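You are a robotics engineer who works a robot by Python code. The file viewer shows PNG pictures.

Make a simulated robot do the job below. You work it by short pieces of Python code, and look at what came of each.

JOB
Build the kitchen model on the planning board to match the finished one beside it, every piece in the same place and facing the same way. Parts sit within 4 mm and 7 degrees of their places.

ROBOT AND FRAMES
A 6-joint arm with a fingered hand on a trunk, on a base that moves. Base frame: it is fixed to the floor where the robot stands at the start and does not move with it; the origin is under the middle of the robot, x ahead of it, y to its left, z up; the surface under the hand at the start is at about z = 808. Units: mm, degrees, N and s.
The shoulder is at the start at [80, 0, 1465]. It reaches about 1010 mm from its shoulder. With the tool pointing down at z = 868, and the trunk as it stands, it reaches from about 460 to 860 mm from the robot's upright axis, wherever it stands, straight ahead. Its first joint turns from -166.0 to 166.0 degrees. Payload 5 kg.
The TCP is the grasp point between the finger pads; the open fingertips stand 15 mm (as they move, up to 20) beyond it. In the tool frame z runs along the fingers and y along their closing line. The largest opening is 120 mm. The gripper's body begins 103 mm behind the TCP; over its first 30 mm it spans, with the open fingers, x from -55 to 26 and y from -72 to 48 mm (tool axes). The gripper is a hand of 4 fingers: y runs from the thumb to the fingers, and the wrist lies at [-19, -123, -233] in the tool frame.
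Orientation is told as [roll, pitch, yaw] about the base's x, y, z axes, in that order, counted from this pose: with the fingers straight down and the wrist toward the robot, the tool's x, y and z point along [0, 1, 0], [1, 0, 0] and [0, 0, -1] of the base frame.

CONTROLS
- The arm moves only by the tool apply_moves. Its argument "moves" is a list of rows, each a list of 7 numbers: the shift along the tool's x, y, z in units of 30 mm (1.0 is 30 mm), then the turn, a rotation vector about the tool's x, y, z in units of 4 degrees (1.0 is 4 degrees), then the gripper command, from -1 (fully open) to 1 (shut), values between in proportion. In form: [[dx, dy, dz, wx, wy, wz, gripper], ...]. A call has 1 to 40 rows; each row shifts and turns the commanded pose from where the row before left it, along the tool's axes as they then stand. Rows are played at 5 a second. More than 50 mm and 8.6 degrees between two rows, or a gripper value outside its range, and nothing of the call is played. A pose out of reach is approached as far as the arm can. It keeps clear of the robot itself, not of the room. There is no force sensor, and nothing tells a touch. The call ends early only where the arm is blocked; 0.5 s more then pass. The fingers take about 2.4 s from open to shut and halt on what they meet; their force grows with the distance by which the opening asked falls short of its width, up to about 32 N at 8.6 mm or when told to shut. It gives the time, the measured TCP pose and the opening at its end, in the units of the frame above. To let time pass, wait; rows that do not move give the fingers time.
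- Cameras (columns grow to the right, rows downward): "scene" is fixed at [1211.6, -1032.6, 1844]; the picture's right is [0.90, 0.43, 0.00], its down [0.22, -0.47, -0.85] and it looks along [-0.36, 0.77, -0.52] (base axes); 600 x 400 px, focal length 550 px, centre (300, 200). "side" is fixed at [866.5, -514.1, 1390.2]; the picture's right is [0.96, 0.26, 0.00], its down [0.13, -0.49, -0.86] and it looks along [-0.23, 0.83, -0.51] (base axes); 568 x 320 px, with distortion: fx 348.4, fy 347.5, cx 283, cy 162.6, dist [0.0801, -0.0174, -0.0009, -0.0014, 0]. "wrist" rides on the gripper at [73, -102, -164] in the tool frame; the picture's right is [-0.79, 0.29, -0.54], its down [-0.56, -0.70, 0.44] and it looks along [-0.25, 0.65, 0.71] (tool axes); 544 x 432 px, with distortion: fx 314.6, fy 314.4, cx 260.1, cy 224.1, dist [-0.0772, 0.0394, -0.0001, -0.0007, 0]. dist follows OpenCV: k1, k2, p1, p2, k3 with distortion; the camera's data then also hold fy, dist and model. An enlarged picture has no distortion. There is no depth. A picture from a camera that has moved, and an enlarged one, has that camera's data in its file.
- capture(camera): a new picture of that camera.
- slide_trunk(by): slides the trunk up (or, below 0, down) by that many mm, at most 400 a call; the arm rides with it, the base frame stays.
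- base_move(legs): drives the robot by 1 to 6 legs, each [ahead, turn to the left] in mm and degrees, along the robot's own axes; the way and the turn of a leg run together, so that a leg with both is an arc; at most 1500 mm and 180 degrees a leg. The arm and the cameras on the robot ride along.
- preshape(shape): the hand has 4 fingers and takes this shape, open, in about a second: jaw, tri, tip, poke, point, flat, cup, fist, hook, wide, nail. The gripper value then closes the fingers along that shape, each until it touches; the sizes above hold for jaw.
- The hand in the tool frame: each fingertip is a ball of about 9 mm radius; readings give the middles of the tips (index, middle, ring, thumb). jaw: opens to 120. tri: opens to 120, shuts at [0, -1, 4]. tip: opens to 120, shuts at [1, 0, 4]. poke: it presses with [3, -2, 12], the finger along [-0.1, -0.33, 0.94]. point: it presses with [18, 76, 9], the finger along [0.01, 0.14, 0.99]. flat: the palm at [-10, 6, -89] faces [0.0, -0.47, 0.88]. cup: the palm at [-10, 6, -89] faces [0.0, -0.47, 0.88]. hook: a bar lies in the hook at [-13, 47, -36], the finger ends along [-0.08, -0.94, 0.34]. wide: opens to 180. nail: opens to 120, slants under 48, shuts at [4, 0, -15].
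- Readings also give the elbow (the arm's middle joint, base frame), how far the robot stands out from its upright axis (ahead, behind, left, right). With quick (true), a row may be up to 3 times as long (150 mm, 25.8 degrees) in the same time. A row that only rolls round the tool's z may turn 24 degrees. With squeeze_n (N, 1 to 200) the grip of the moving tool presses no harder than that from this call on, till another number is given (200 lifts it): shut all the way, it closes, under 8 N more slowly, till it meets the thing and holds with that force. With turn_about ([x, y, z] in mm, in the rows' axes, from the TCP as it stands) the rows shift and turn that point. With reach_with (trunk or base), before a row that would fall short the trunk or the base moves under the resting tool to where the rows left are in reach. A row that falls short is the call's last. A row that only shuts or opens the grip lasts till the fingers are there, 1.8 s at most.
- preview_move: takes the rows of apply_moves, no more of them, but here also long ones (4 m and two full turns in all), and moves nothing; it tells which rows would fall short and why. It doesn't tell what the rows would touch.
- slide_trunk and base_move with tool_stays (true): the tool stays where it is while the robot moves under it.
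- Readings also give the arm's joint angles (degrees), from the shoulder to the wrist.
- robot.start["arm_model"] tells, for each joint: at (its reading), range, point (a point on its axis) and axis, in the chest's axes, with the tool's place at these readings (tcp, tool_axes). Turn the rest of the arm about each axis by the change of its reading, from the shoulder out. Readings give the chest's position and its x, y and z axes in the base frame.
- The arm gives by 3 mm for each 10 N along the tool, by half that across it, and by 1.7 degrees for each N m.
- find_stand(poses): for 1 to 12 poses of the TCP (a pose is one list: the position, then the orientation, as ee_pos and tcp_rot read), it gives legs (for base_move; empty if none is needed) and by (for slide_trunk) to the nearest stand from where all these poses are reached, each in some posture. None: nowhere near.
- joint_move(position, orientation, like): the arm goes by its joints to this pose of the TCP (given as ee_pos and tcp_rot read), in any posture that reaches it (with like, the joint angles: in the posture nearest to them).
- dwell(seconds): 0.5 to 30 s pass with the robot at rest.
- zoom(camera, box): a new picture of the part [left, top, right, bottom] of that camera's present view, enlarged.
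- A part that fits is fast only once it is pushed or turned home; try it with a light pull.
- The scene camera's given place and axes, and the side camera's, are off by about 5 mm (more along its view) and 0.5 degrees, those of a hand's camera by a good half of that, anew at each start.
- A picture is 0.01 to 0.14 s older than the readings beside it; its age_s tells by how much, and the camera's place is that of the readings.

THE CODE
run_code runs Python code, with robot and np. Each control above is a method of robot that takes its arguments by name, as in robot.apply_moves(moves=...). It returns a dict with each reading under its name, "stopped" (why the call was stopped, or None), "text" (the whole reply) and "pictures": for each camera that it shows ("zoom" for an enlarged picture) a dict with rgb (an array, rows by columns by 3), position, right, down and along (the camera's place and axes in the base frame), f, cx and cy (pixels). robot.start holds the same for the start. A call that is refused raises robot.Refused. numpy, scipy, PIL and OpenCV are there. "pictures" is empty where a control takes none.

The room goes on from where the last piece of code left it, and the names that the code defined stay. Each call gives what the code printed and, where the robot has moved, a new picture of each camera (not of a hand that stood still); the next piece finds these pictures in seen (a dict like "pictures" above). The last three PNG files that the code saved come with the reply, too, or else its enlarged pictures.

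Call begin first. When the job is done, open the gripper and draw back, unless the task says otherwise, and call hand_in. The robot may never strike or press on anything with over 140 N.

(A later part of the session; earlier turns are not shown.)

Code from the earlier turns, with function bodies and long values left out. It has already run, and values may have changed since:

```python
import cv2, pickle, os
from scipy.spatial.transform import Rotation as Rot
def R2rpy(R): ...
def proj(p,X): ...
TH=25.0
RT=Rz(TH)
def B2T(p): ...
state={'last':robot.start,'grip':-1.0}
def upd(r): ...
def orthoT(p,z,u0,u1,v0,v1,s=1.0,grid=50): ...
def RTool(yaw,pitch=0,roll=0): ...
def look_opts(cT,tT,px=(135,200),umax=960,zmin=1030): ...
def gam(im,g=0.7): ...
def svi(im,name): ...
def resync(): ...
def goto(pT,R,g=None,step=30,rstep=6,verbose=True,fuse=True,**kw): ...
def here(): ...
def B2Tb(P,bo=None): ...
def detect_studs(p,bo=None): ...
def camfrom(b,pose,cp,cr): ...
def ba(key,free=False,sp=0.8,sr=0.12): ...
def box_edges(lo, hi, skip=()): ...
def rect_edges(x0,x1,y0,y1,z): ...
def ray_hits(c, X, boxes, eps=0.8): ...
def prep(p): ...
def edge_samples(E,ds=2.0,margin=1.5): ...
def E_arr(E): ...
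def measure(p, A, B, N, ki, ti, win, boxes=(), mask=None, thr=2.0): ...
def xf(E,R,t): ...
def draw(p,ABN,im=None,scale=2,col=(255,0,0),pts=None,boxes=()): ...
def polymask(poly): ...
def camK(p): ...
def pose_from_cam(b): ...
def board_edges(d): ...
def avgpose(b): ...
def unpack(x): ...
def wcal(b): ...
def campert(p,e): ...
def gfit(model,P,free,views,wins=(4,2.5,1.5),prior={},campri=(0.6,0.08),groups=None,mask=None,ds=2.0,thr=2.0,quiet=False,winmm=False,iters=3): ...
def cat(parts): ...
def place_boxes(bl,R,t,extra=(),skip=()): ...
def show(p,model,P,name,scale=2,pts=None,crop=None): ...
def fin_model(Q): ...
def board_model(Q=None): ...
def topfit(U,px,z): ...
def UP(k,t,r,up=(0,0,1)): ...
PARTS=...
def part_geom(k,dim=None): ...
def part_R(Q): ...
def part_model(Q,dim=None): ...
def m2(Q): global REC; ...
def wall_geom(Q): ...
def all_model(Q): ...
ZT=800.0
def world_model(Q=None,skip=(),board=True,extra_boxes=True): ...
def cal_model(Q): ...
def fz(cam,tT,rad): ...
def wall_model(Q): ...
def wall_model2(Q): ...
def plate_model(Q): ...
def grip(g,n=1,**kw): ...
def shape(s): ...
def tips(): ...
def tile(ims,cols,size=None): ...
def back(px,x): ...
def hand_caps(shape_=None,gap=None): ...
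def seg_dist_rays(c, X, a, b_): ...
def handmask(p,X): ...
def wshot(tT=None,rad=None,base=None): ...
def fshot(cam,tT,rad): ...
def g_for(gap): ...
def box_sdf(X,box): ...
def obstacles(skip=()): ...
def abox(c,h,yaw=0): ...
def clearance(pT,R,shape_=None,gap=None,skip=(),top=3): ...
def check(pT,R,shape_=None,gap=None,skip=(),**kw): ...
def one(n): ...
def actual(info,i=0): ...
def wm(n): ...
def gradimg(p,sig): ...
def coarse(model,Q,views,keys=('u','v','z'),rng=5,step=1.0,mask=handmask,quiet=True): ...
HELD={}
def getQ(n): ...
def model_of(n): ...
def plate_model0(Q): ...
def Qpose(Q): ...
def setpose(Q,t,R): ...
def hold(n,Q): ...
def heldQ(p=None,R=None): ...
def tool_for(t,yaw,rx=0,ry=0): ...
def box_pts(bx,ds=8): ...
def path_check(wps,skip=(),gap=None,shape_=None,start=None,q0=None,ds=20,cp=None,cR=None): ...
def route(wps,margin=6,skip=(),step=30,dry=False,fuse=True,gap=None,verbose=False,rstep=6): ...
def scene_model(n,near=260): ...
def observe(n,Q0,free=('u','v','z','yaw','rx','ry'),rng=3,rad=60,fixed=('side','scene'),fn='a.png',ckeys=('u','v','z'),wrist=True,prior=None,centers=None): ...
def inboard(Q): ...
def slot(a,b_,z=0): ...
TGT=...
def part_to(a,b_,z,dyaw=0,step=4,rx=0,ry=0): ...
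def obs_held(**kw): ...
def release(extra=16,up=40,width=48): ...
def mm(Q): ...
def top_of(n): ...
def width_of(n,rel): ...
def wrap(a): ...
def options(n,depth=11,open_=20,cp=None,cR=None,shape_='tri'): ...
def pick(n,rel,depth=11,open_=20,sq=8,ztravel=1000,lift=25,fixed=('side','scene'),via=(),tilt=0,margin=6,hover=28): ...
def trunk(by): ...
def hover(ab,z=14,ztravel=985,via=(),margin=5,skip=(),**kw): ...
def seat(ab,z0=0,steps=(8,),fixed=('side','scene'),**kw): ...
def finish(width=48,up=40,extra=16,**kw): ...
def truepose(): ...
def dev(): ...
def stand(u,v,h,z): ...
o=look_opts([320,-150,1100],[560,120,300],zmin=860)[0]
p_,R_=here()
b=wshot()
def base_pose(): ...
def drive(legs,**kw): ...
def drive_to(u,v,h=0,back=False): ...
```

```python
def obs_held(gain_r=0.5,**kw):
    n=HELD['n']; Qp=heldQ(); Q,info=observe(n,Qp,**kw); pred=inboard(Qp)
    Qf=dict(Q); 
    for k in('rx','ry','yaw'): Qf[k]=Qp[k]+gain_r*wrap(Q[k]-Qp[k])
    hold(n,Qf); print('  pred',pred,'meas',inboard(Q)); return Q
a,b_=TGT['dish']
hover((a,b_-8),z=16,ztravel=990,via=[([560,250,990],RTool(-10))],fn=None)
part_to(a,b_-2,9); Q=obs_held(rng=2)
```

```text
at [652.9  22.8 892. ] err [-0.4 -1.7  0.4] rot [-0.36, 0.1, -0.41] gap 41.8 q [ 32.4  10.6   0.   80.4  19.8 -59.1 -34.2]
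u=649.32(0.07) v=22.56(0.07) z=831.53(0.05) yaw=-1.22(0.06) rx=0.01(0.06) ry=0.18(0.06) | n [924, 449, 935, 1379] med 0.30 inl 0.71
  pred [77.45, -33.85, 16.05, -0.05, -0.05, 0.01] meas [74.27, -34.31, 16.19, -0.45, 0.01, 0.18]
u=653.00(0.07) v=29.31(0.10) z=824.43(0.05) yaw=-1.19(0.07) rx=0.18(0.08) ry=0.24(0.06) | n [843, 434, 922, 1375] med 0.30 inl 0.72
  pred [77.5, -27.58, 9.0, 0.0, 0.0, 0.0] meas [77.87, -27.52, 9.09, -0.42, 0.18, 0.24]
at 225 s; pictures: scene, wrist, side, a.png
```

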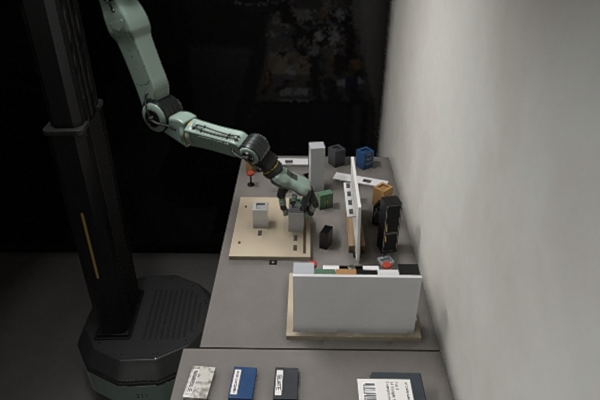

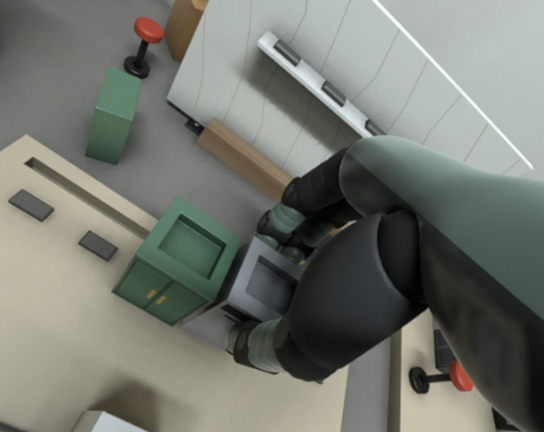

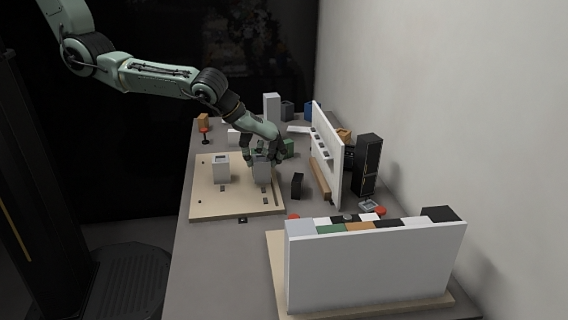

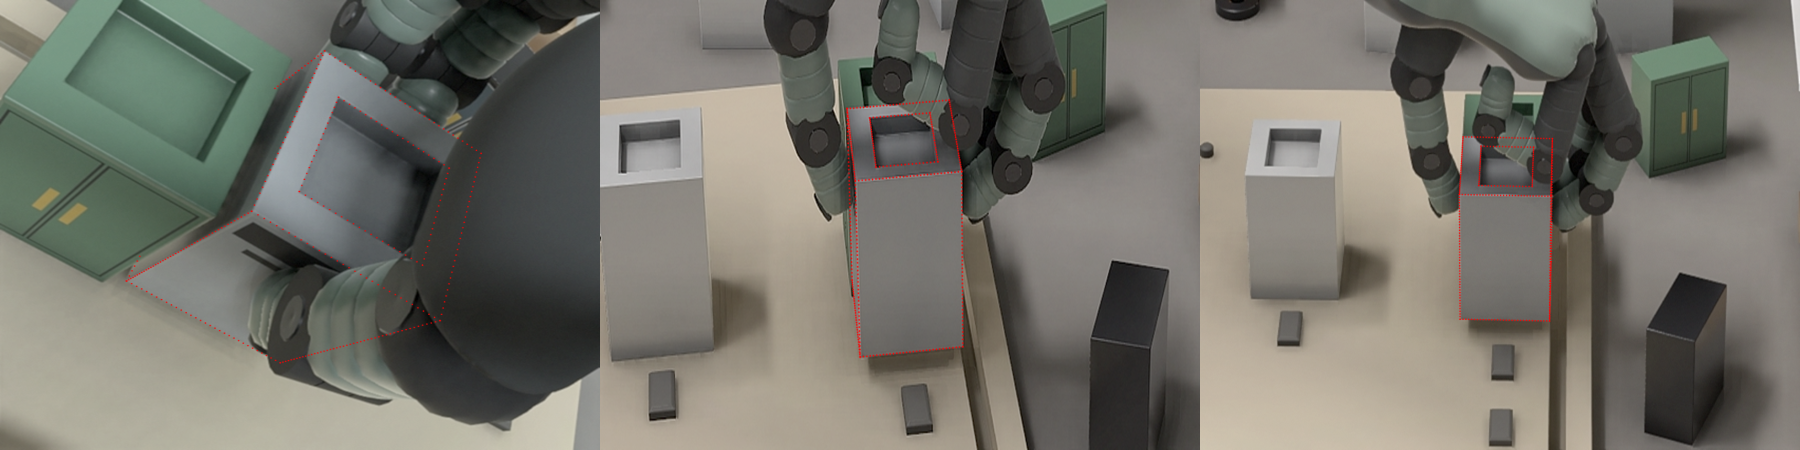

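```python
part_to(a,b_-0.2,6.5,step=5)
ok=seat((a,b_),steps=()); print(ok)
if ok: finish(48)
for st in [(190,227,0,1400),(190,227,0,1330),(220,227,0,1350),(230,100,0,1350)]:
    print('STAND',st)
    for n in('dgrey','blue','orange','oven'): options(n,open_=14,**stand(*st))
```

```text
u=653.50(0.07) v=33.24(0.13) z=816.38(0.05) yaw=-0.63(0.11) rx=0.10(0.10) ry=-0.10(0.07) | n [891, 397, 953, 1386] med 0.29 inl 0.68
  pred [77.5, -25.58, 2.0, 0.0, 0.0, 0.0] meas [78.31, -23.58, 1.04, 0.14, 0.1, -0.1]
u=652.40(0.06) v=30.24(0.11) z=815.78(0.05) yaw=-0.50(0.07) rx=0.41(0.08) ry=0.16(0.06) | n [904, 422, 962, 1383] med 0.29 inl 0.69
  pred [77.5, -25.58, -1.0, 0.0, -0.0, 0.0] meas [77.25, -26.59, 0.44, 0.27, 0.41, 0.16]
True
u=652.27(0.05) v=30.49(0.09) z=815.40(0.05) yaw=-0.40(0.07) rx=-0.01(0.07) ry=0.04(0.05) | n [946, 519, 1273, 1587] med 0.29 inl 0.68
final dish [77.12, -26.35, 0.06, 0.37, -0.01, 0.04] (77.5, -25.582951482889953)
STAND (190, 227, 0, 1400)
dgrey rel 90 yaw -59 [ -39.2   32.9    0.    66.   -37.5 -102.1   91.3] 0.0 up 0.0 -115.0 [(36.3, 'blue', 4), (55.7, 'counter', 6), (86.7, 'hob', 6)]
dgrey rel 180 yaw 31 [-24.3  16.7   0.   91.9   4.1 -71.8  -6.5] 0.0 up 0.0 -89.0 [(27.6, 'blue', 7), (62.5, 'hob', 0), (75.2, 'counter', 0)]
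dgrey rel -90 yaw 121 [ -16.6   43.4    0.    46.8   36.2  -98.6 -101.3] 0.0 up 0.0 -113.0 [(46.5, 'blue', 1), (62.4, 'counter', 0), (65.8, 'tgrey', 21)]
blue rel 180 yaw -56 [-32.   48.9   0.   36.1 -37.1 -85.   91.7] 0.0 up 0.0 -100.0 [(46.4, 'dgrey', 1), (52.5, 'room', 4), (71.4, 'counter', 7)]
blue rel -90 yaw 34 [-17.7  31.3   0.   68.6  10.6 -64.4 -17.5] 0.0 up 0.0 -80.0 [(37.7, 'room', 7), (39.8, 'dgrey', 1), (72.0, 'counter', 0)]
orange rel 180 yaw -46 [ -5.6  31.6   0.   68.2 -28.9 -76.4  52.2] 0.0 up 0.0 -91.0 [(6.0, 'room', 4), (41.0, 'stool2', 0), (41.1, 'oven', 11)]
orange rel -90 yaw 44 [ 10.9  37.7   0.   57.3  30.9 -74.2 -58.2] 0.0 up 0.0 -89.0 [(0.0, 'room', 16), (12.3, 'wall0', 21), (39.7, 'oven', 1)]
oven rel 0 yaw 61 [ 21.8  52.3   0.   29.1  37.5 -79.  -89.7] 0.0 up 0.0 -96.0 [(10.8, 'wall0', 21), (15.0, 'orange', 4), (15.6, 'room', 16)]
oven rel -90 yaw -29 [  9.5  27.1   0.   75.7 -12.3 -67.9  20.3] 0.0 up 0.0 -84.0 [(-1.7, 'wall0', 18), (9.9, 'room', 4), (37.7, 'holder', 0)]
STAND (190, 227, 0, 1330)
dgrey rel 90 yaw -59 [ -39.2   34.4    0.    75.1  -39.5 -110.4   84.4] 0.0 up 33.8 -115.0 [(36.3, 'blue', 4), (55.7, 'counter', 6), (86.7, 'hob', 6)]
dgrey rel 180 yaw 31 [-24.3  19.7   0.   99.7   4.  -82.6  -5.8] 0.0 up 0.0 -99.0 [(27.6, 'blue', 7), (62.5, 'hob', 0), (75.2, 'counter', 0)]
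dgrey rel -90 yaw 121 [ -16.7   43.3    0.    58.7   37.9 -108.1  -94. ] 0.0 up 24.4 -115.0 [(46.5, 'blue', 1), (62.4, 'counter', 0), (65.8, 'tgrey', 21)]
blue rel 180 yaw -56 [-32.   47.3   0.   51.  -37.2 -95.6  83.7] 0.0 up 0.0 -108.0 [(46.4, 'dgrey', 1), (52.5, 'room', 4), (71.4, 'counter', 7)]
blue rel -90 yaw 34 [-17.7  33.1   0.   77.5   9.9 -74.9 -15.5] 0.0 up 0.0 -89.0 [(37.7, 'room', 7), (39.8, 'dgrey', 1), (72.0, 'counter', 0)]
orange rel 180 yaw -46 [ -5.6  33.3   0.   77.1 -28.1 -85.7  47.1] 0.0 up 0.0 -99.0 [(6.0, 'room', 4), (41.0, 'stool2', 0), (41.1, 'oven', 11)]
orange rel -90 yaw 44 [ 10.9  38.6   0.   67.4  29.8 -83.8 -52.6] 0.0 up 0.0 -96.0 [(0.0, 'room', 16), (12.3, 'wall0', 21), (39.7, 'oven', 1)]
oven rel 0 yaw 61 [ 21.8  49.4   0.   46.9  36.7 -90.9 -80.7] 0.0 up 0.0 -103.0 [(10.8, 'wall0', 21), (15.0, 'orange', 4), (15.6, 'room', 16)]
oven rel 180 yaw -119 [  1.3  63.8   0.   17.1 -32.7 -98.4 117.5] 0.0 up 7.3 -115.0 [(-70.7, 'room', 21), (27.7, 'wall0', 16), (30.8, 'orange', 1)]
oven rel -90 yaw -29 [  9.5  29.3   0.   84.1 -11.7 -78.2  18. ] 0.0 up 0.0 -93.0 [(-1.7, 'wall0', 18), (9.9, 'room', 4), (37.7, 'holder', 0)]
STAND (220, 227, 0, 1350)
dgrey rel 90 yaw -59 [ -41.1   30.3    0.    78.9  -39.5 -111.3   86.1] 0.0 up 39.7 -115.0 [(36.3, 'blue', 4), (55.7, 'counter', 6), (86.7, 'hob', 6)]
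dgrey rel 180 yaw 31 [-25.9  15.1   0.  103.    3.1 -81.2  -4.5] 0.0 up 0.0 -98.0 [(27.6, 'blue', 7), (62.5, 'hob', 0), (75.2, 'counter', 0)]
dgrey rel -90 yaw 121 [ -17.4   37.7    0.    65.8   38.2 -108.8  -92.4] 0.0 up 29.4 -115.0 [(46.5, 'blue', 1), (62.4, 'counter', 0), (65.8, 'tgrey', 21)]
blue rel 180 yaw -56 [-33.4  41.9   0.   58.  -37.4 -97.8  83.8] 0.0 up 0.0 -110.0 [(46.4, 'dgrey', 1), (52.5, 'room', 4), (71.4, 'counter', 7)]
blue rel -90 yaw 34 [-18.6  28.1   0.   82.5   9.3 -74.8 -14.6] 0.0 up 0.0 -90.0 [(37.7, 'room', 7), (39.8, 'dgrey', 1), (72.0, 'counter', 0)]
orange rel 180 yaw -46 [ -5.9  28.1   0.   82.5 -28.2 -86.1  47.2] 0.0 up 0.0 -100.0 [(6.0, 'room', 4), (41.0, 'stool2', 0), (41.1, 'oven', 11)]
orange rel -90 yaw 44 [ 11.4  33.3   0.   73.6  30.  -84.8 -52.6] 0.0 up 0.0 -98.0 [(0.0, 'room', 16), (12.3, 'wall0', 21), (39.7, 'oven', 1)]
oven rel 0 yaw 61 [ 22.8  43.2   0.   55.6  36.8 -93.5 -80. ] 0.0 up 0.0 -106.0 [(10.8, 'wall0', 21), (15.0, 'orange', 4), (15.6, 'room', 16)]
oven rel 180 yaw -119 [   1.4   51.1    0.    40.1  -34.  -107.   111.7] 0.0 up 25.4 -115.0 [(-70.7, 'room', 21), (27.7, 'wall0', 16), (30.8, 'orange', 1)]
oven rel -90 yaw -29 [ 10.   24.3   0.   88.8 -11.4 -77.9  17.5] 0.0 up 0.0 -93.0 [(-1.7, 'wall0', 18), (9.9, 'room', 4), (37.7, 'holder', 0)]
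STAND (230, 100, 0, 1350)
dgrey rel 90 yaw -59 [ -50.1   44.8    0.    52.4  -36.5 -107.3  101.2] 0.0 up 23.9 -115.0 [(36.3, 'blue', 4), (55.7, 'counter', 6), (86.7, 'hob', 6)]
dgrey rel 180 yaw 31 [-39.   23.1   0.   90.8  -5.  -77.2   7.6] 0.0 up 0.0 -93.0 [(27.6, 'blue', 7), (62.5, 'hob', 0), (75.2, 'counter', 0)]
dgrey rel -90 yaw 121 [-28.3  45.5   0.   51.2  37.3 -96.9 -88. ] 0.0 up 0.0 -109.0 [(46.5, 'blue', 1), (62.4, 'counter', 0), (65.8, 'tgrey', 21)]
blue rel 180 yaw -56 [-42.4  64.7   0.   11.9 -36.7 -83.9 105.1] 4.8 up 0.0 -104.0 [(46.4, 'dgrey', 1), (52.5, 'room', 4), (71.4, 'counter', 7)]
blue rel -90 yaw 34 [-30.4  34.8   0.   71.    2.1 -68.9  -3.3] 0.0 up 0.0 -84.0 [(37.7, 'room', 7), (39.8, 'dgrey', 1), (72.0, 'counter', 0)]
orange rel 180 yaw -46 [-18.6  30.7   0.   78.2 -32.8 -90.7  58.5] 0.0 up 0.0 -103.0 [(6.0, 'room', 4), (41.0, 'stool2', 0), (41.1, 'oven', 11)]
orange rel -90 yaw 44 [ -1.   30.    0.   79.3  24.7 -81.5 -40.9] 0.0 up 0.0 -95.0 [(0.0, 'room', 16), (12.3, 'wall0', 21), (39.7, 'oven', 1)]
oven rel 0 yaw 61 [ 11.9  34.7   0.   71.2  35.2 -93.  -67.3] 0.0 up 0.0 -105.0 [(10.8, 'wall0', 21), (15.0, 'orange', 4), (15.6, 'room', 16)]
oven rel 180 yaw -119 [  -9.3   50.8    0.    40.8  -31.  -113.1  121.1] 0.0 up 39.1 -115.0 [(-70.7, 'room', 21), (27.7, 'wall0', 16), (30.8, 'orange', 1)]
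oven rel -90 yaw -29 [ -3.9  22.    0.   92.5 -19.1 -82.6  29.6] 0.0 up 0.0 -98.0 [(-1.7, 'wall0', 18), (9.9, 'room', 4), (37.7, 'holder', 0)]
at 232 s; pictures: scene, wrist, side, a.png
```

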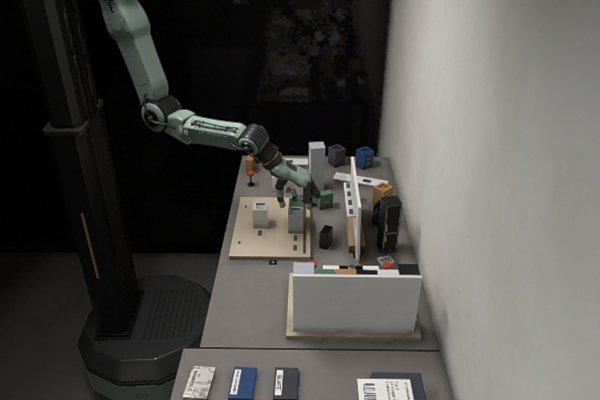

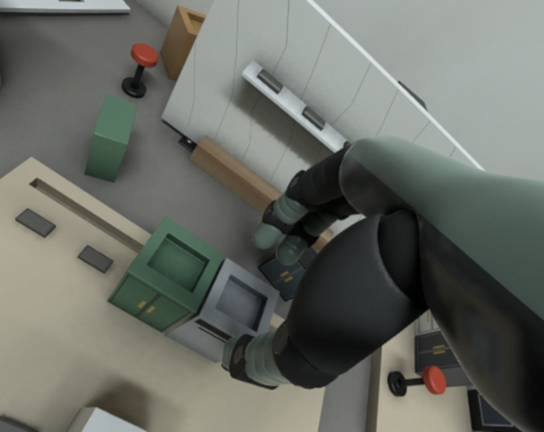

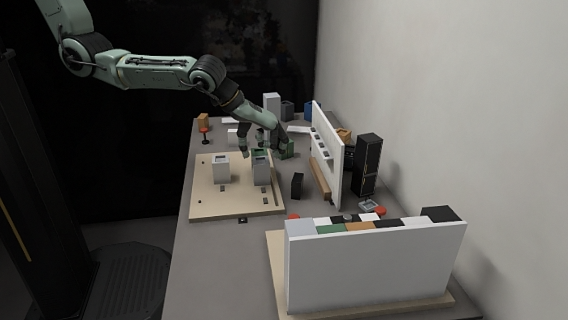

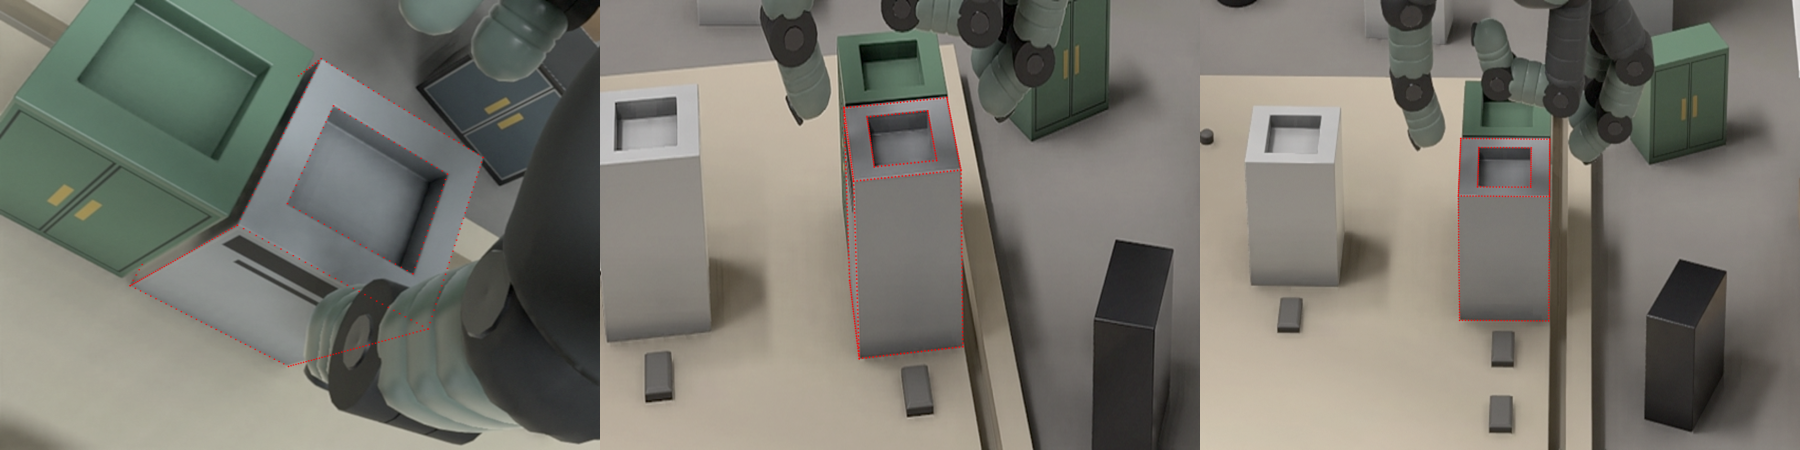

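```python
def draw_hand(p,scale=2):
    im=cv2.resize(gam(p['rgb'],0.6),None,fx=scale,fy=scale,interpolation=cv2.INTER_CUBIC); hp,hR,C=p['hand']
    for a,b_,r in C:
        A=hp+hR@a;B=hp+hR@b_; uv=(proj(p,[A,B])+.5)*scale; rr=r*p['f']/np.linalg.norm(A-p['position'])*scale
        d=uv[1]-uv[0]; n=np.array([-d[1],d[0]])/(np.linalg.norm(d)+1e-9)*rr
        for q in uv: cv2.circle(im,tuple(int(x) for x in q),int(rr),(255,0,0),1)
        for s in(1,-1): cv2.line(im,tuple(int(x) for x in uv[0]+s*n),tuple(int(x) for x in uv[1]+s*n),(255,0,0),1)
    return im
route([([620,30,980],RTool(0)),([600,100,980],RTool(-80))])
p_,R_=here(); c_=p_+(RT.T@R_)@[20,-60,-130]
A1=fshot('side',c_,130);A2=fshot('scene',c_,130); svi(np.hstack([draw_hand(A2,1.5)]),'a.png')
route([([600,100,980],RTool(-20)),([600,100,980],RTool(60))])
p_,R_=here(); c_=p_+(RT.T@R_)@[20,-60,-130]
B1=fshot('side',c_,130);B2=fshot('scene',c_,130); svi(draw_hand(B2,1.5),'b.png');svi(draw_hand(B1,1.5),'c.png')
```

```text
at [599.6 100.2 979.5] err [-0.4  0.2 -0.5] rot [-0.12, 0.08, 0.1] gap 64.0 q [  4.3   6.9   0.  100.  -36.4 -96.6  70.6]
at [599.4 100.  978. ] err [-0.6  0.  -2. ] rot [0.35, -0.2, 0.2] gap 64.0 q [  33.3   15.5    0.    88.    38.3 -101.2  -82.3]
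at 242 s; pictures: scene, wrist, side, a.png, b.png, c.png
```

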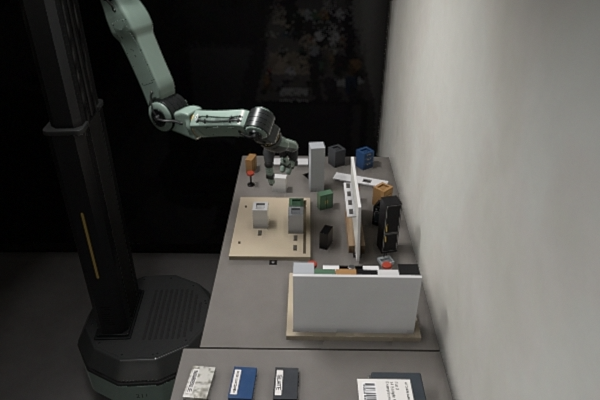

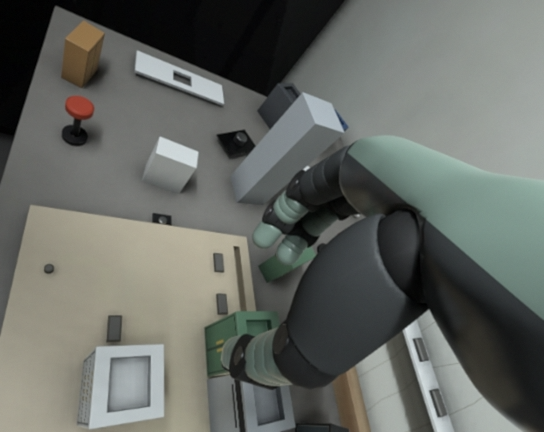

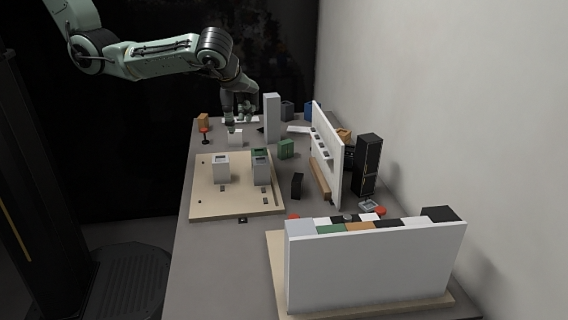

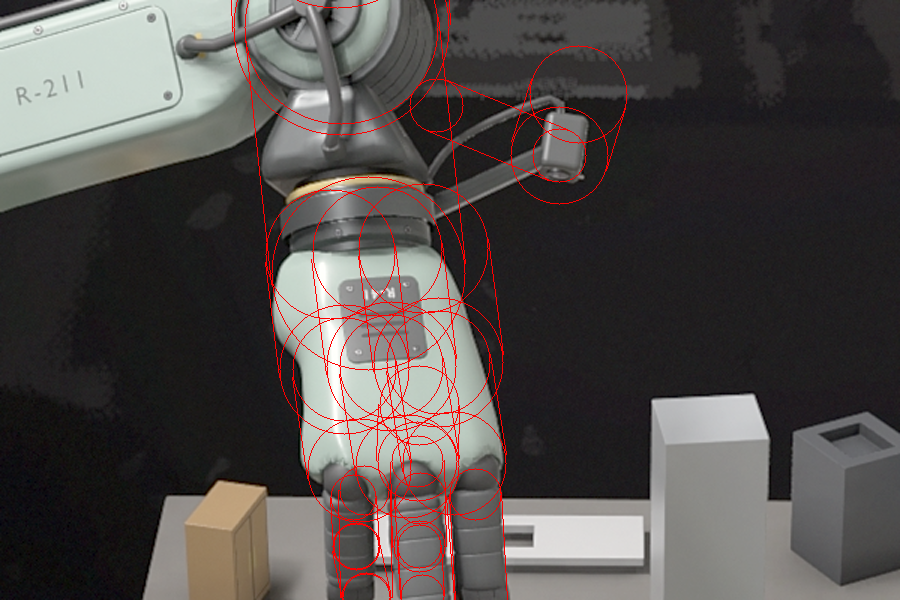

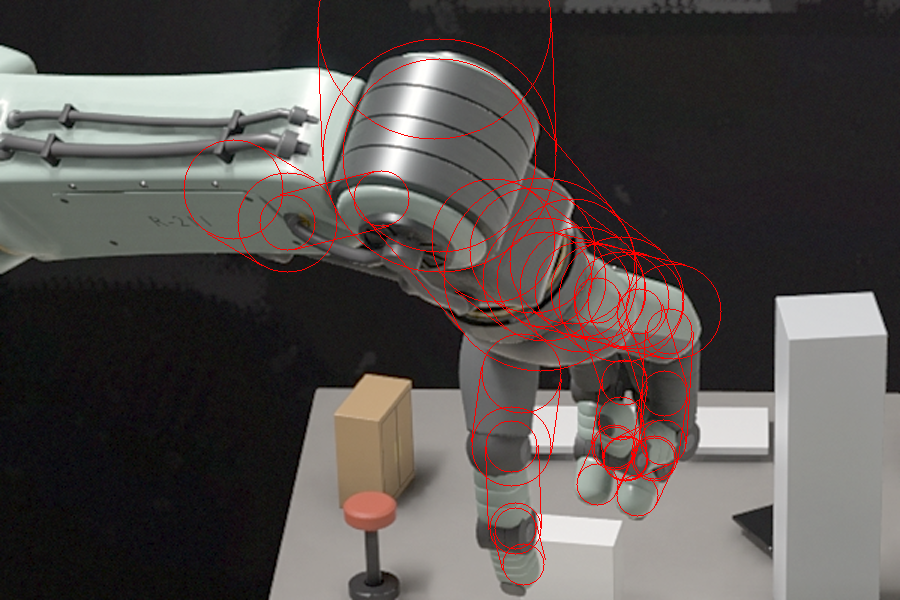

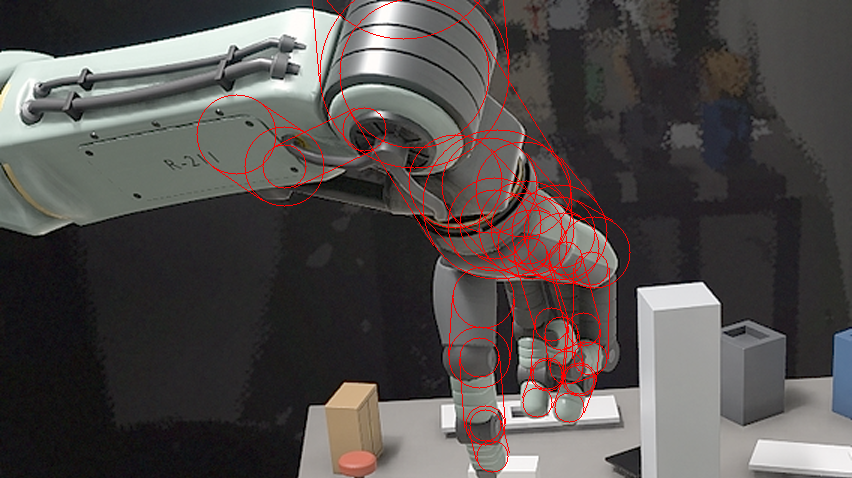

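```python
def hand_caps(shape_=None,gap=None):
    shape_=shape_ or state['last']['shape']; gap=state['last']['finger_gap'] if gap is None else gap
    h=gap/2+9; C=[]
    def chain(P,rs):
        for a,b_,r in zip(P[:-1],P[1:],rs): C.append((np.array(a,float),np.array(b_,float),r))
    chain([(0,-h,4),(-2,-(0.88*h+11),-18),(-5,-(0.23*h+38.5),-60),(-8,-38,-92)],(10,12,18))
    def fing(x,xb): chain([(x,h,4.5),(x,h+16,-8),((x+xb)/2,0.65*h+40,-38),(xb,45,-90)],(10,11,11))
    if shape_=='tri': fing(11,14);fing(-11,-11)
    elif shape_=='jaw': fing(8,14);fing(-14,-11);fing(-36,-36)
    else:
        chain([(0,h,4.5),(2,0.72*h+18,-13),(7,0.55*h+29.5,-44),(14,45,-92)],(10,11,11))
        chain([(-11,-4,-56),(-11,0,-35),(-11,32,-29),(-11,40,-90)],(10,10.5,11))
    if shape_!='jaw': chain([(-33,-9,-65),(-34,-5,-43),(-36,28,-36),(-36,34,-90)],(10,10.5,11))
    for x,x2 in((5,-2),(-13,-18),(-29,-35)): chain([(x,28,-101),((x+x2)/2,-10,-122),(x2,-50,-150)],(21,26))
    chain([(-19,-50,-150),(-19,-123,-233),(-19,-150,-275)],(42,52))
    chain([(12,-80,-160),(72,-103,-169),(79,-117,-182)],(10,14))
    return C
def Rg(y,tilt=0,pitch=0): return RTool(y)@Rot.from_euler('yx',[tilt,pitch],degrees=True).as_matrix()
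for n,rel in(('orange',-90),('oven',0)):
    Q=PARTS[n]; res=[]
    for tilt in(-15,-10,-5,0,5,10):
        for pitch in(-8,-4,0,4,8):
            p=np.array([Q['u'],Q['v'],top_of(n)-8]); R=Rg(Q['yaw']+rel,tilt,pitch)
            c=clearance(p,R,'tri',width_of(n,rel)+14,(n,'table')+(('orange',) if n=='oven' else ())); res.append((c[0][0],tilt,pitch,c))
    res.sort(key=lambda x:-x[0]); print(n)
    for r_ in res[:3]+[x for x in res if x[2]==0]: print('  ',r_)
```

```text
orange
   (11.9, -15, 0, [(11.9, 'wall0', 18), (13.0, 'room', 7), (42.4, 'oven', 1)])
   (11.1, -15, 4, [(11.1, 'room', 7), (22.4, 'wall0', 18), (43.8, 'oven', 1)])
   (10.5, -10, 0, [(10.5, 'room', 7), (11.7, 'wall0', 20), (41.2, 'oven', 1)])
   (11.9, -15, 0, [(11.9, 'wall0', 18), (13.0, 'room', 7), (42.4, 'oven', 1)])
   (10.5, -10, 0, [(10.5, 'room', 7), (11.7, 'wall0', 20), (41.2, 'oven', 1)])
   (8.1, -5, 0, [(8.1, 'room', 7), (13.0, 'wall0', 20), (39.9, 'oven', 1)])
   (5.7, 0, 0, [(5.7, 'room', 7), (17.1, 'wall0', 20), (38.6, 'oven', 1)])
   (3.4, 5, 0, [(3.4, 'room', 7), (20.4, 'wall0', 21), (37.4, 'oven', 1)])
   (-1.9, 10, 0, [(-1.9, 'room', 16), (25.9, 'wall0', 21), (36.1, 'oven', 1)])
oven
   (21.8, 0, 4, [(21.8, 'wall0', 21), (22.0, 'room', 16), (40.1, 'tblack', 18)])
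   (21.6, -5, 8, [(21.6, 'wall0', 21), (26.5, 'room', 16), (56.6, 'holder', 0)])
   (18.8, 0, 8, [(18.8, 'room', 16), (27.5, 'wall0', 21), (48.4, 'tblack', 18)])
   (17.5, 5, 0, [(17.5, 'room', 16), (20.5, 'wall0', 21), (23.1, 'tblack', 18)])
   (15.6, 0, 0, [(15.6, 'wall0', 21), (25.2, 'room', 16), (31.6, 'tblack', 18)])
   (10.8, -5, 0, [(10.8, 'wall0', 20), (31.9, 'room', 11), (39.8, 'tblack', 18)])
   (10.1, 10, 0, [(10.1, 'room', 16), (14.8, 'tblack', 18), (27.0, 'wall0', 21)])
   (4.7, -10, 0, [(4.7, 'wall0', 20), (35.0, 'room', 11), (47.6, 'tblack', 18)])
   (-0.8, -15, 0, [(-0.8, 'wall0', 20), (38.3, 'room', 11), (54.5, 'wall1', 2)])
at 242 s; pictures: none, as the robot has not moved
```

```python
def trunk_to(z,stay=True):
    by=z-state['last']['chest position'][2]
    if abs(by)<3: return
    r=upd(robot.slide_trunk(by=float(by),tool_stays=stay)); upd(robot.dwell(seconds=0.5)); resync(); print('chest',r['chest position'],'tcp',here()[0],r['joint angles'])
def approach(n,rel,open_=20,ztravel=1000,via=(),tilt=0,pitch=0,margin=6,hover=28,fixed=('side','scene'),w=None,fn=None,**kw):
    Q=getQ(n); w=w or width_of(n,rel); R=Rg(wrap(Q['yaw']+rel),tilt,pitch); top=top_of(n)
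    grip(g_for(w+open_)); p_,R_=here()
    wps=[(np.r_[p_[:2],max(p_[2],ztravel)],R_)]+list(via)+[([Q['u'],Q['v'],ztravel],R),([Q['u'],Q['v'],top+hover],R)]
    route(wps,margin=margin); upd(robot.dwell(seconds=0.5))
    Qm,info=observe(n,Q,free=('u','v','yaw'),ckeys=('u','v'),rng=4,fixed=fixed,fn=fn,**kw)
    off=actual(info)[0]-here()[0]; print('moved by',np.round([Qm['u']-Q['u'],Qm['v']-Q['v'],Qm['yaw']-Q['yaw']],1),'off',off); Q.update(Qm)
    PK.update(n=n,rel=rel,tilt=tilt,pitch=pitch,off=off,top=top,fixed=fixed)
PK={}
def descend(depth=11,margin=2,dxy=(0,0)):
    n=PK['n'];Q=getQ(n); R=Rg(wrap(Q['yaw']+PK['rel']),PK['tilt'],PK['pitch'])
    pg=np.array([Q['u']+dxy[0],Q['v']+dxy[1],PK['top']-depth])-0.6*PK['off']+(RT.T@R)[:,1]*1.0
    pg[:2]-=((RT.T@R)[:,2]*4.3)[:2]
    route([(np.r_[pg[:2],PK['top']+18],R),(pg,R)],margin=margin,step=10,fuse=False,skip=('table',))
def close_lift(sq=8,lift=25,dl=(0,0),**kw):
    n=PK['n'];Q=getQ(n); p_,R=here()
    grip(1,squeeze_n=sq); r=grip(1,2); tp=tips(); print('gap',r['finger_gap'],tp.tolist())
    ymid=(tp[0,1]+tp[3,1])/2 if r['shape'] not in('tri','jaw') else ((tp[0,1]+tp[1,1])/2+tp[3,1])/2
    sh=(RT.T@R)[:,1]*(ymid+1.0)
    hold(n,{**Q,'u':Q['u']+sh[0],'v':Q['v']+sh[1]})
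    goto(p_+[dl[0],dl[1],lift],R,step=8,fuse=False,verbose=False); upd(robot.dwell(seconds=0.5))
    return obs_held(gain_r=1,**{'rng':3,'fixed':PK['fixed'],**kw})
route([([600,200,1000],RTool(20)),([640,230,1060],RTool(0))])
drive([[158,0]])
route([([900,230,1060],RTool(10))])
trunk_to(1450)
approach('orange',-90,open_=14,ztravel=1060,tilt=-10,pitch=2,fn='a.png')
```

```text
at [ 640.6  230.  1060.4] err [0.6 0.  0.4] rot [0.2, 0.1, -0.2] gap 64.0 q [  5.6   4.8   0.  116.8   1.9 -84.8  -2.3]
base [ 213.5  234.3 1551. ] 2.8 [96.3, 302.4, 27.5] tcp [ 799.3  239.2 1060.7]
at [ 900.3  231.4 1060.1] err [0.3 1.4 0.1] rot [-0.12, 0.08, -0.1] gap 64.0 q [  8.2  18.7   0.   97.4   9.2 -80.2 -13.9]
chest [97.0, 303.1, 1449.8] tcp [ 900.6  231.2 1059.6] [8.2, 25.1, 0.0, 106.2, 9.0, -95.1, -11.5]
at [953.9 211.7 899. ] err [-0.8  2.1 -0.2] rot [-0.14, 0.0, 0.03] gap 64.0 q [ 12.   28.4   0.   72.4  23.3 -73.  -58.6]
u=954.24(0.06) v=208.69(0.08) yaw=134.29(0.09) | n [306, 331, 570, 689] med 0.33 inl 0.66
moved by [-0.5 -0.9 -0.1] off [-1.1  0.7  0. ]
at 257 s; pictures: scene, wrist, side, a.png
```

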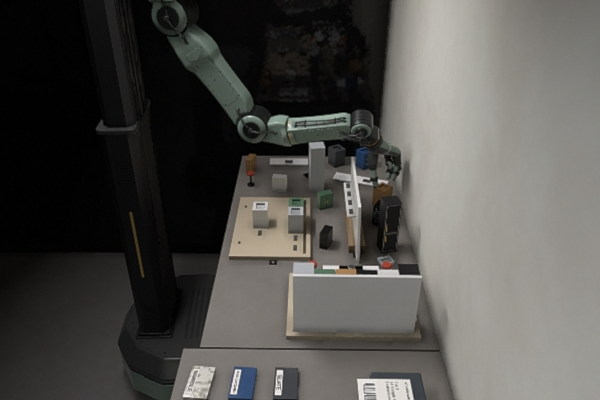

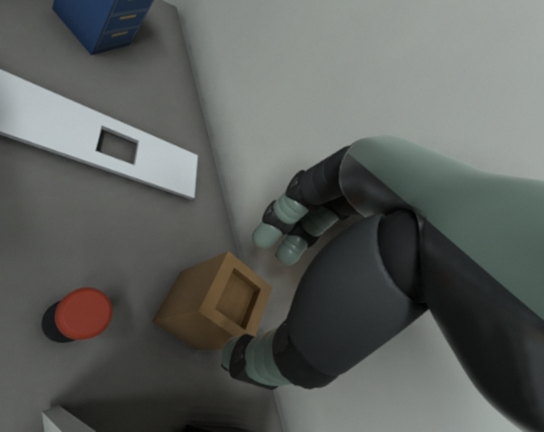

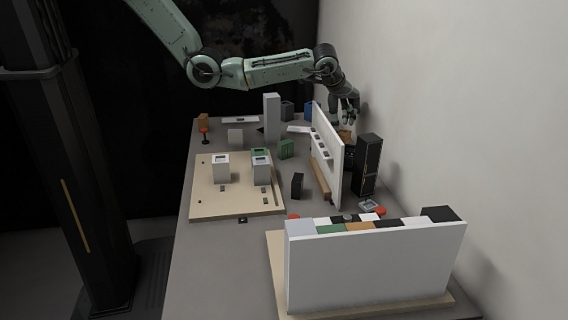

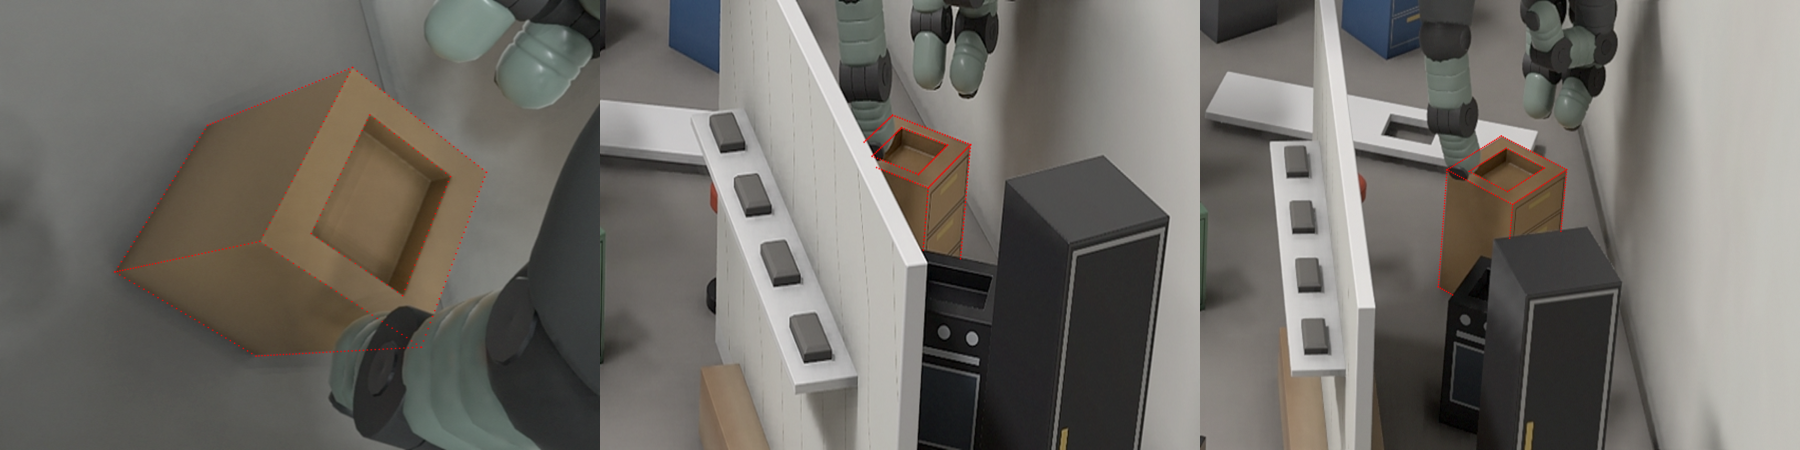

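```python
descend(depth=8,margin=4)
p_,R_=here(); svi(draw_hand(fshot('scene',p_+[-50,0,100],130),1.5),'b.png')
close_lift();
```

```text
at [954.1 208.6 863.3] err [-1.2 -1.   0.1] rot [-0.07, 0.07, 0.11] gap 64.0 q [ 12.2  28.4   0.   66.5  24.3 -67.6 -61.4]
gap 44.7 [[10.8, 30.4, 5.0], [-10.9, 29.9, 5.5], [-33.6, -6.5, -78.2], [-0.3, -35.1, 3.4]]
u=953.92(0.10) v=205.39(0.24) z=824.37(0.15) yaw=134.17(0.08) rx=-0.60(0.08) ry=0.34(0.07) | n [261, 264, 582, 627] med 0.30 inl 0.67
  pred [375.62, 154.86, 9.66, 135.06, 0.0, 0.0] meas [376.39, 152.59, 9.03, 134.94, -0.6, 0.34]
at 262 s; pictures: scene, wrist, side, b.png, a.png
```

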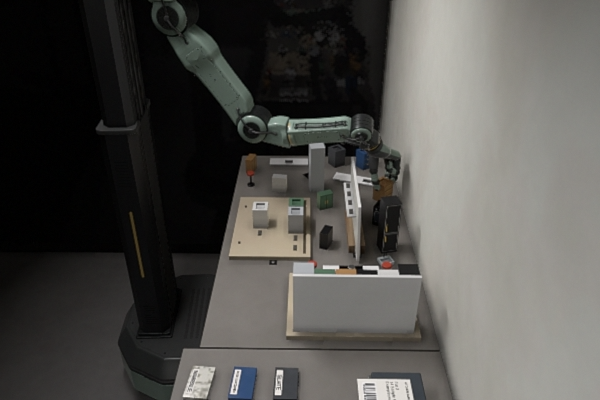

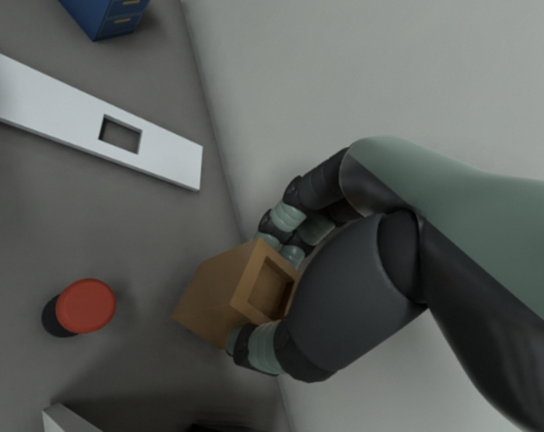

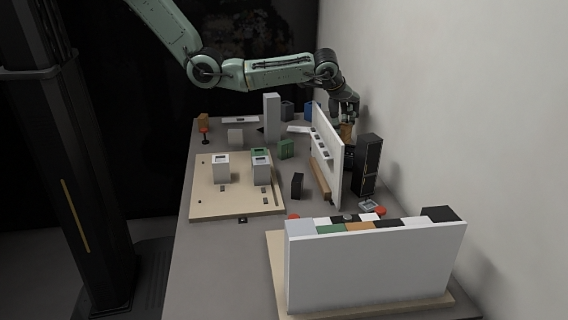

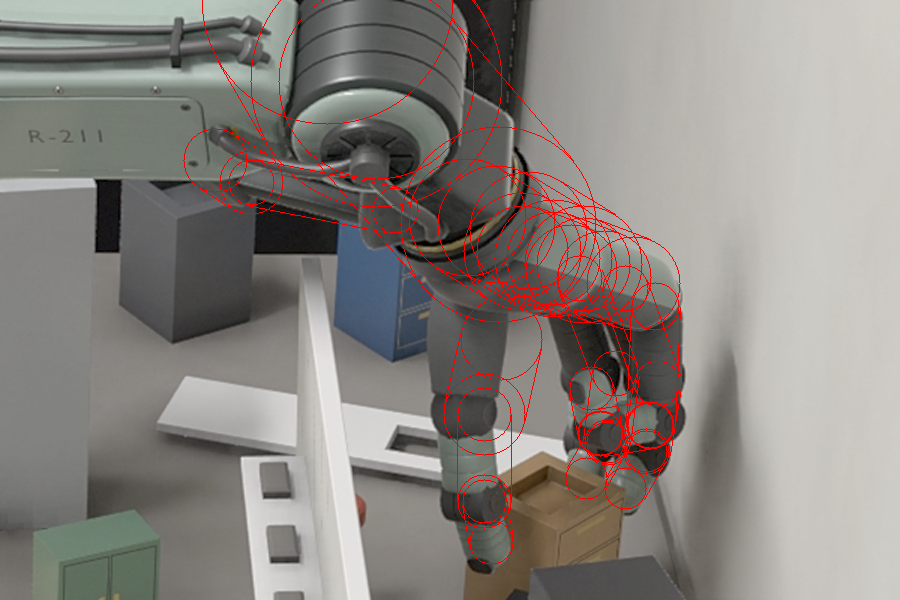

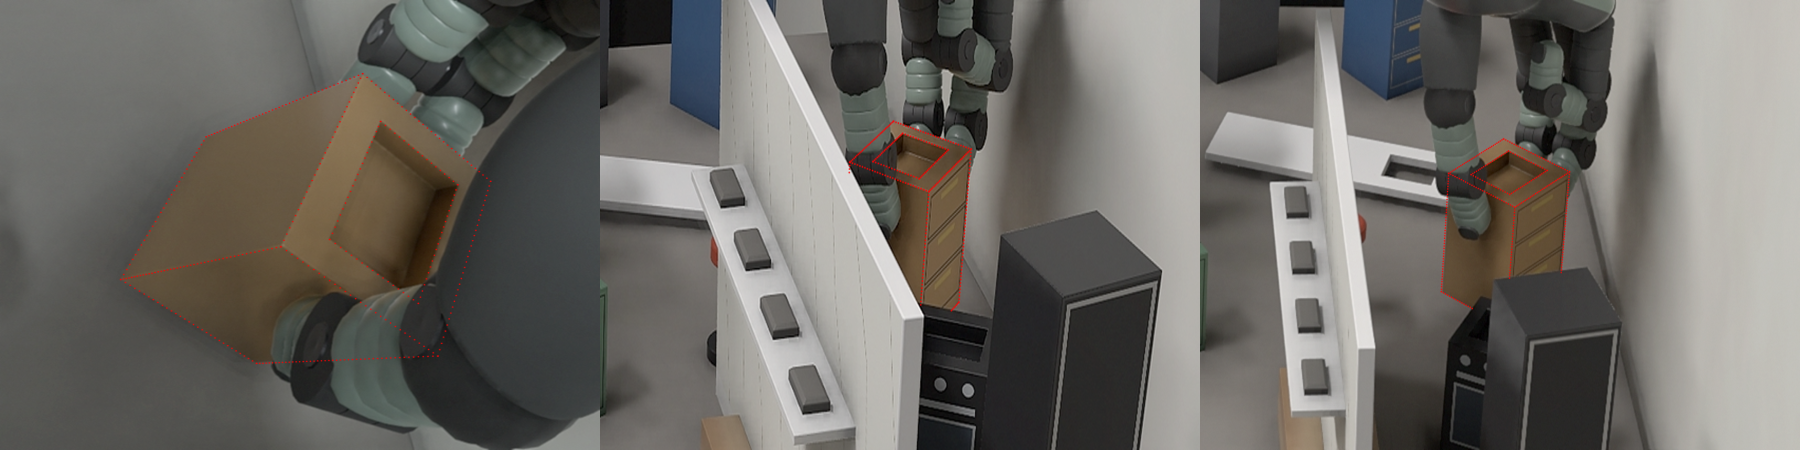

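```python
_hc=hand_caps
def hand_caps(shape_=None,gap=None):
    C=_hc(shape_,gap); h=(state['last']['finger_gap'] if gap is None else gap)/2+9
    P=[np.array(x,float) for x in[(0,-h,4),(0,-(0.88*h+11),-18),(0,-(0.23*h+39.5),-58),(0,-46,-95)]]
    C[0]=(P[0],P[1],10);C[1]=(P[1],P[2],12.5);C[2]=(P[2],P[3],18); return C
def setdown(u,v,yaw,ztravel=1000,via=(),zsurf=None,width=50,h0=0,fixed=('side','scene'),margin=5,up=40,**kw):
    zs=(ZT if zsurf is None else zsurf)+h0; p_,R_=here(); pt,Rt_=tool_for([u,v,zs+10],yaw)
    route([(np.r_[p_[:2],max(ztravel,p_[2])],R_)]+list(via)+[(np.r_[pt[:2],ztravel],Rt_),(pt,Rt_)],margin=margin); upd(robot.dwell(seconds=0.5))
    Q=obs_held(rng=3,gain_r=0.7,fn=None,fixed=fixed,**kw)
    pt,Rt_=tool_for([u,v,zs-0.7],yaw); goto(pt,Rt_,step=3,fuse=False,verbose=False); upd(robot.dwell(seconds=0.5))
    n=release(16,up,width); Q=getQ(n); Q.update(z=zs,rx=0,ry=0)
    Q,info=observe(n,Q,free=('u','v','yaw'),ckeys=('u','v'),rng=3,fixed=fixed,**kw); getQ(n).update(Q)
p_,R_=here(); R0y=tool_for([0,0,0],90)[1]
route([(p_+[-8,0,40],R_),([940,215,1090],R_),([880,230,1090],R0y)])
trunk_to(1545)
route([([800,230,1090],R0y)])
drive([[-158,0]])
setdown(540,-220,0,ztravel=980,via=[([600,0,1030],tool_for([0,0,0],50)[1])])
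```

```text
at [ 880.4  231.3 1090.4] err [0.4 1.3 0.4] rot [-0.14, 0.0, -0.23] gap 43.5 q [   1.1   26.5    0.   111.5   -9.1 -103.3   -6.6]
chest [96.1, 303.2, 1545.2] tcp [ 881.3  230.7 1091.3] [1.1, 19.0, 0.0, 104.6, -8.8, -89.1, -4.5]
at [ 799.   229.4 1089.2] err [-1.  -0.6 -0.8] rot [0.36, -0.3, -0.05] gap 44.1 q [  1.3   8.6   0.  119.5  -8.2 -93.2  -5. ]
base [  53.9  226.2 1545.8] 2.9 [-44.9, 228.8, 27.7] tcp [ 638.8  223.4 1092.5]
at [ 542.9 -224.8  871.4] err [ 1.1 -0.3 -2.4] rot [-0.1, -0.16, 0.16] gap 43.7 q [ 41.7  26.4   0.   55.2 -34.3 -68.2  56.8]
u=543.14(0.08) v=-223.05(0.32) z=808.13(0.30) yaw=-1.42(0.10) rx=0.82(0.11) ry=-0.18(0.07) | n [253, 248, 174, 331] med 0.27 inl 0.69
  pred [-31.52, -278.39, -5.81, 0.8, -0.02, -0.03] meas [-28.6, -281.33, -7.21, -0.65, 0.82, -0.18]
u=539.58(0.07) v=-218.12(0.11) yaw=1.25(0.09) | n [373, 342, 91, 286] med 0.28 inl 0.66
at 285 s; pictures: scene, wrist, side, a.png
```

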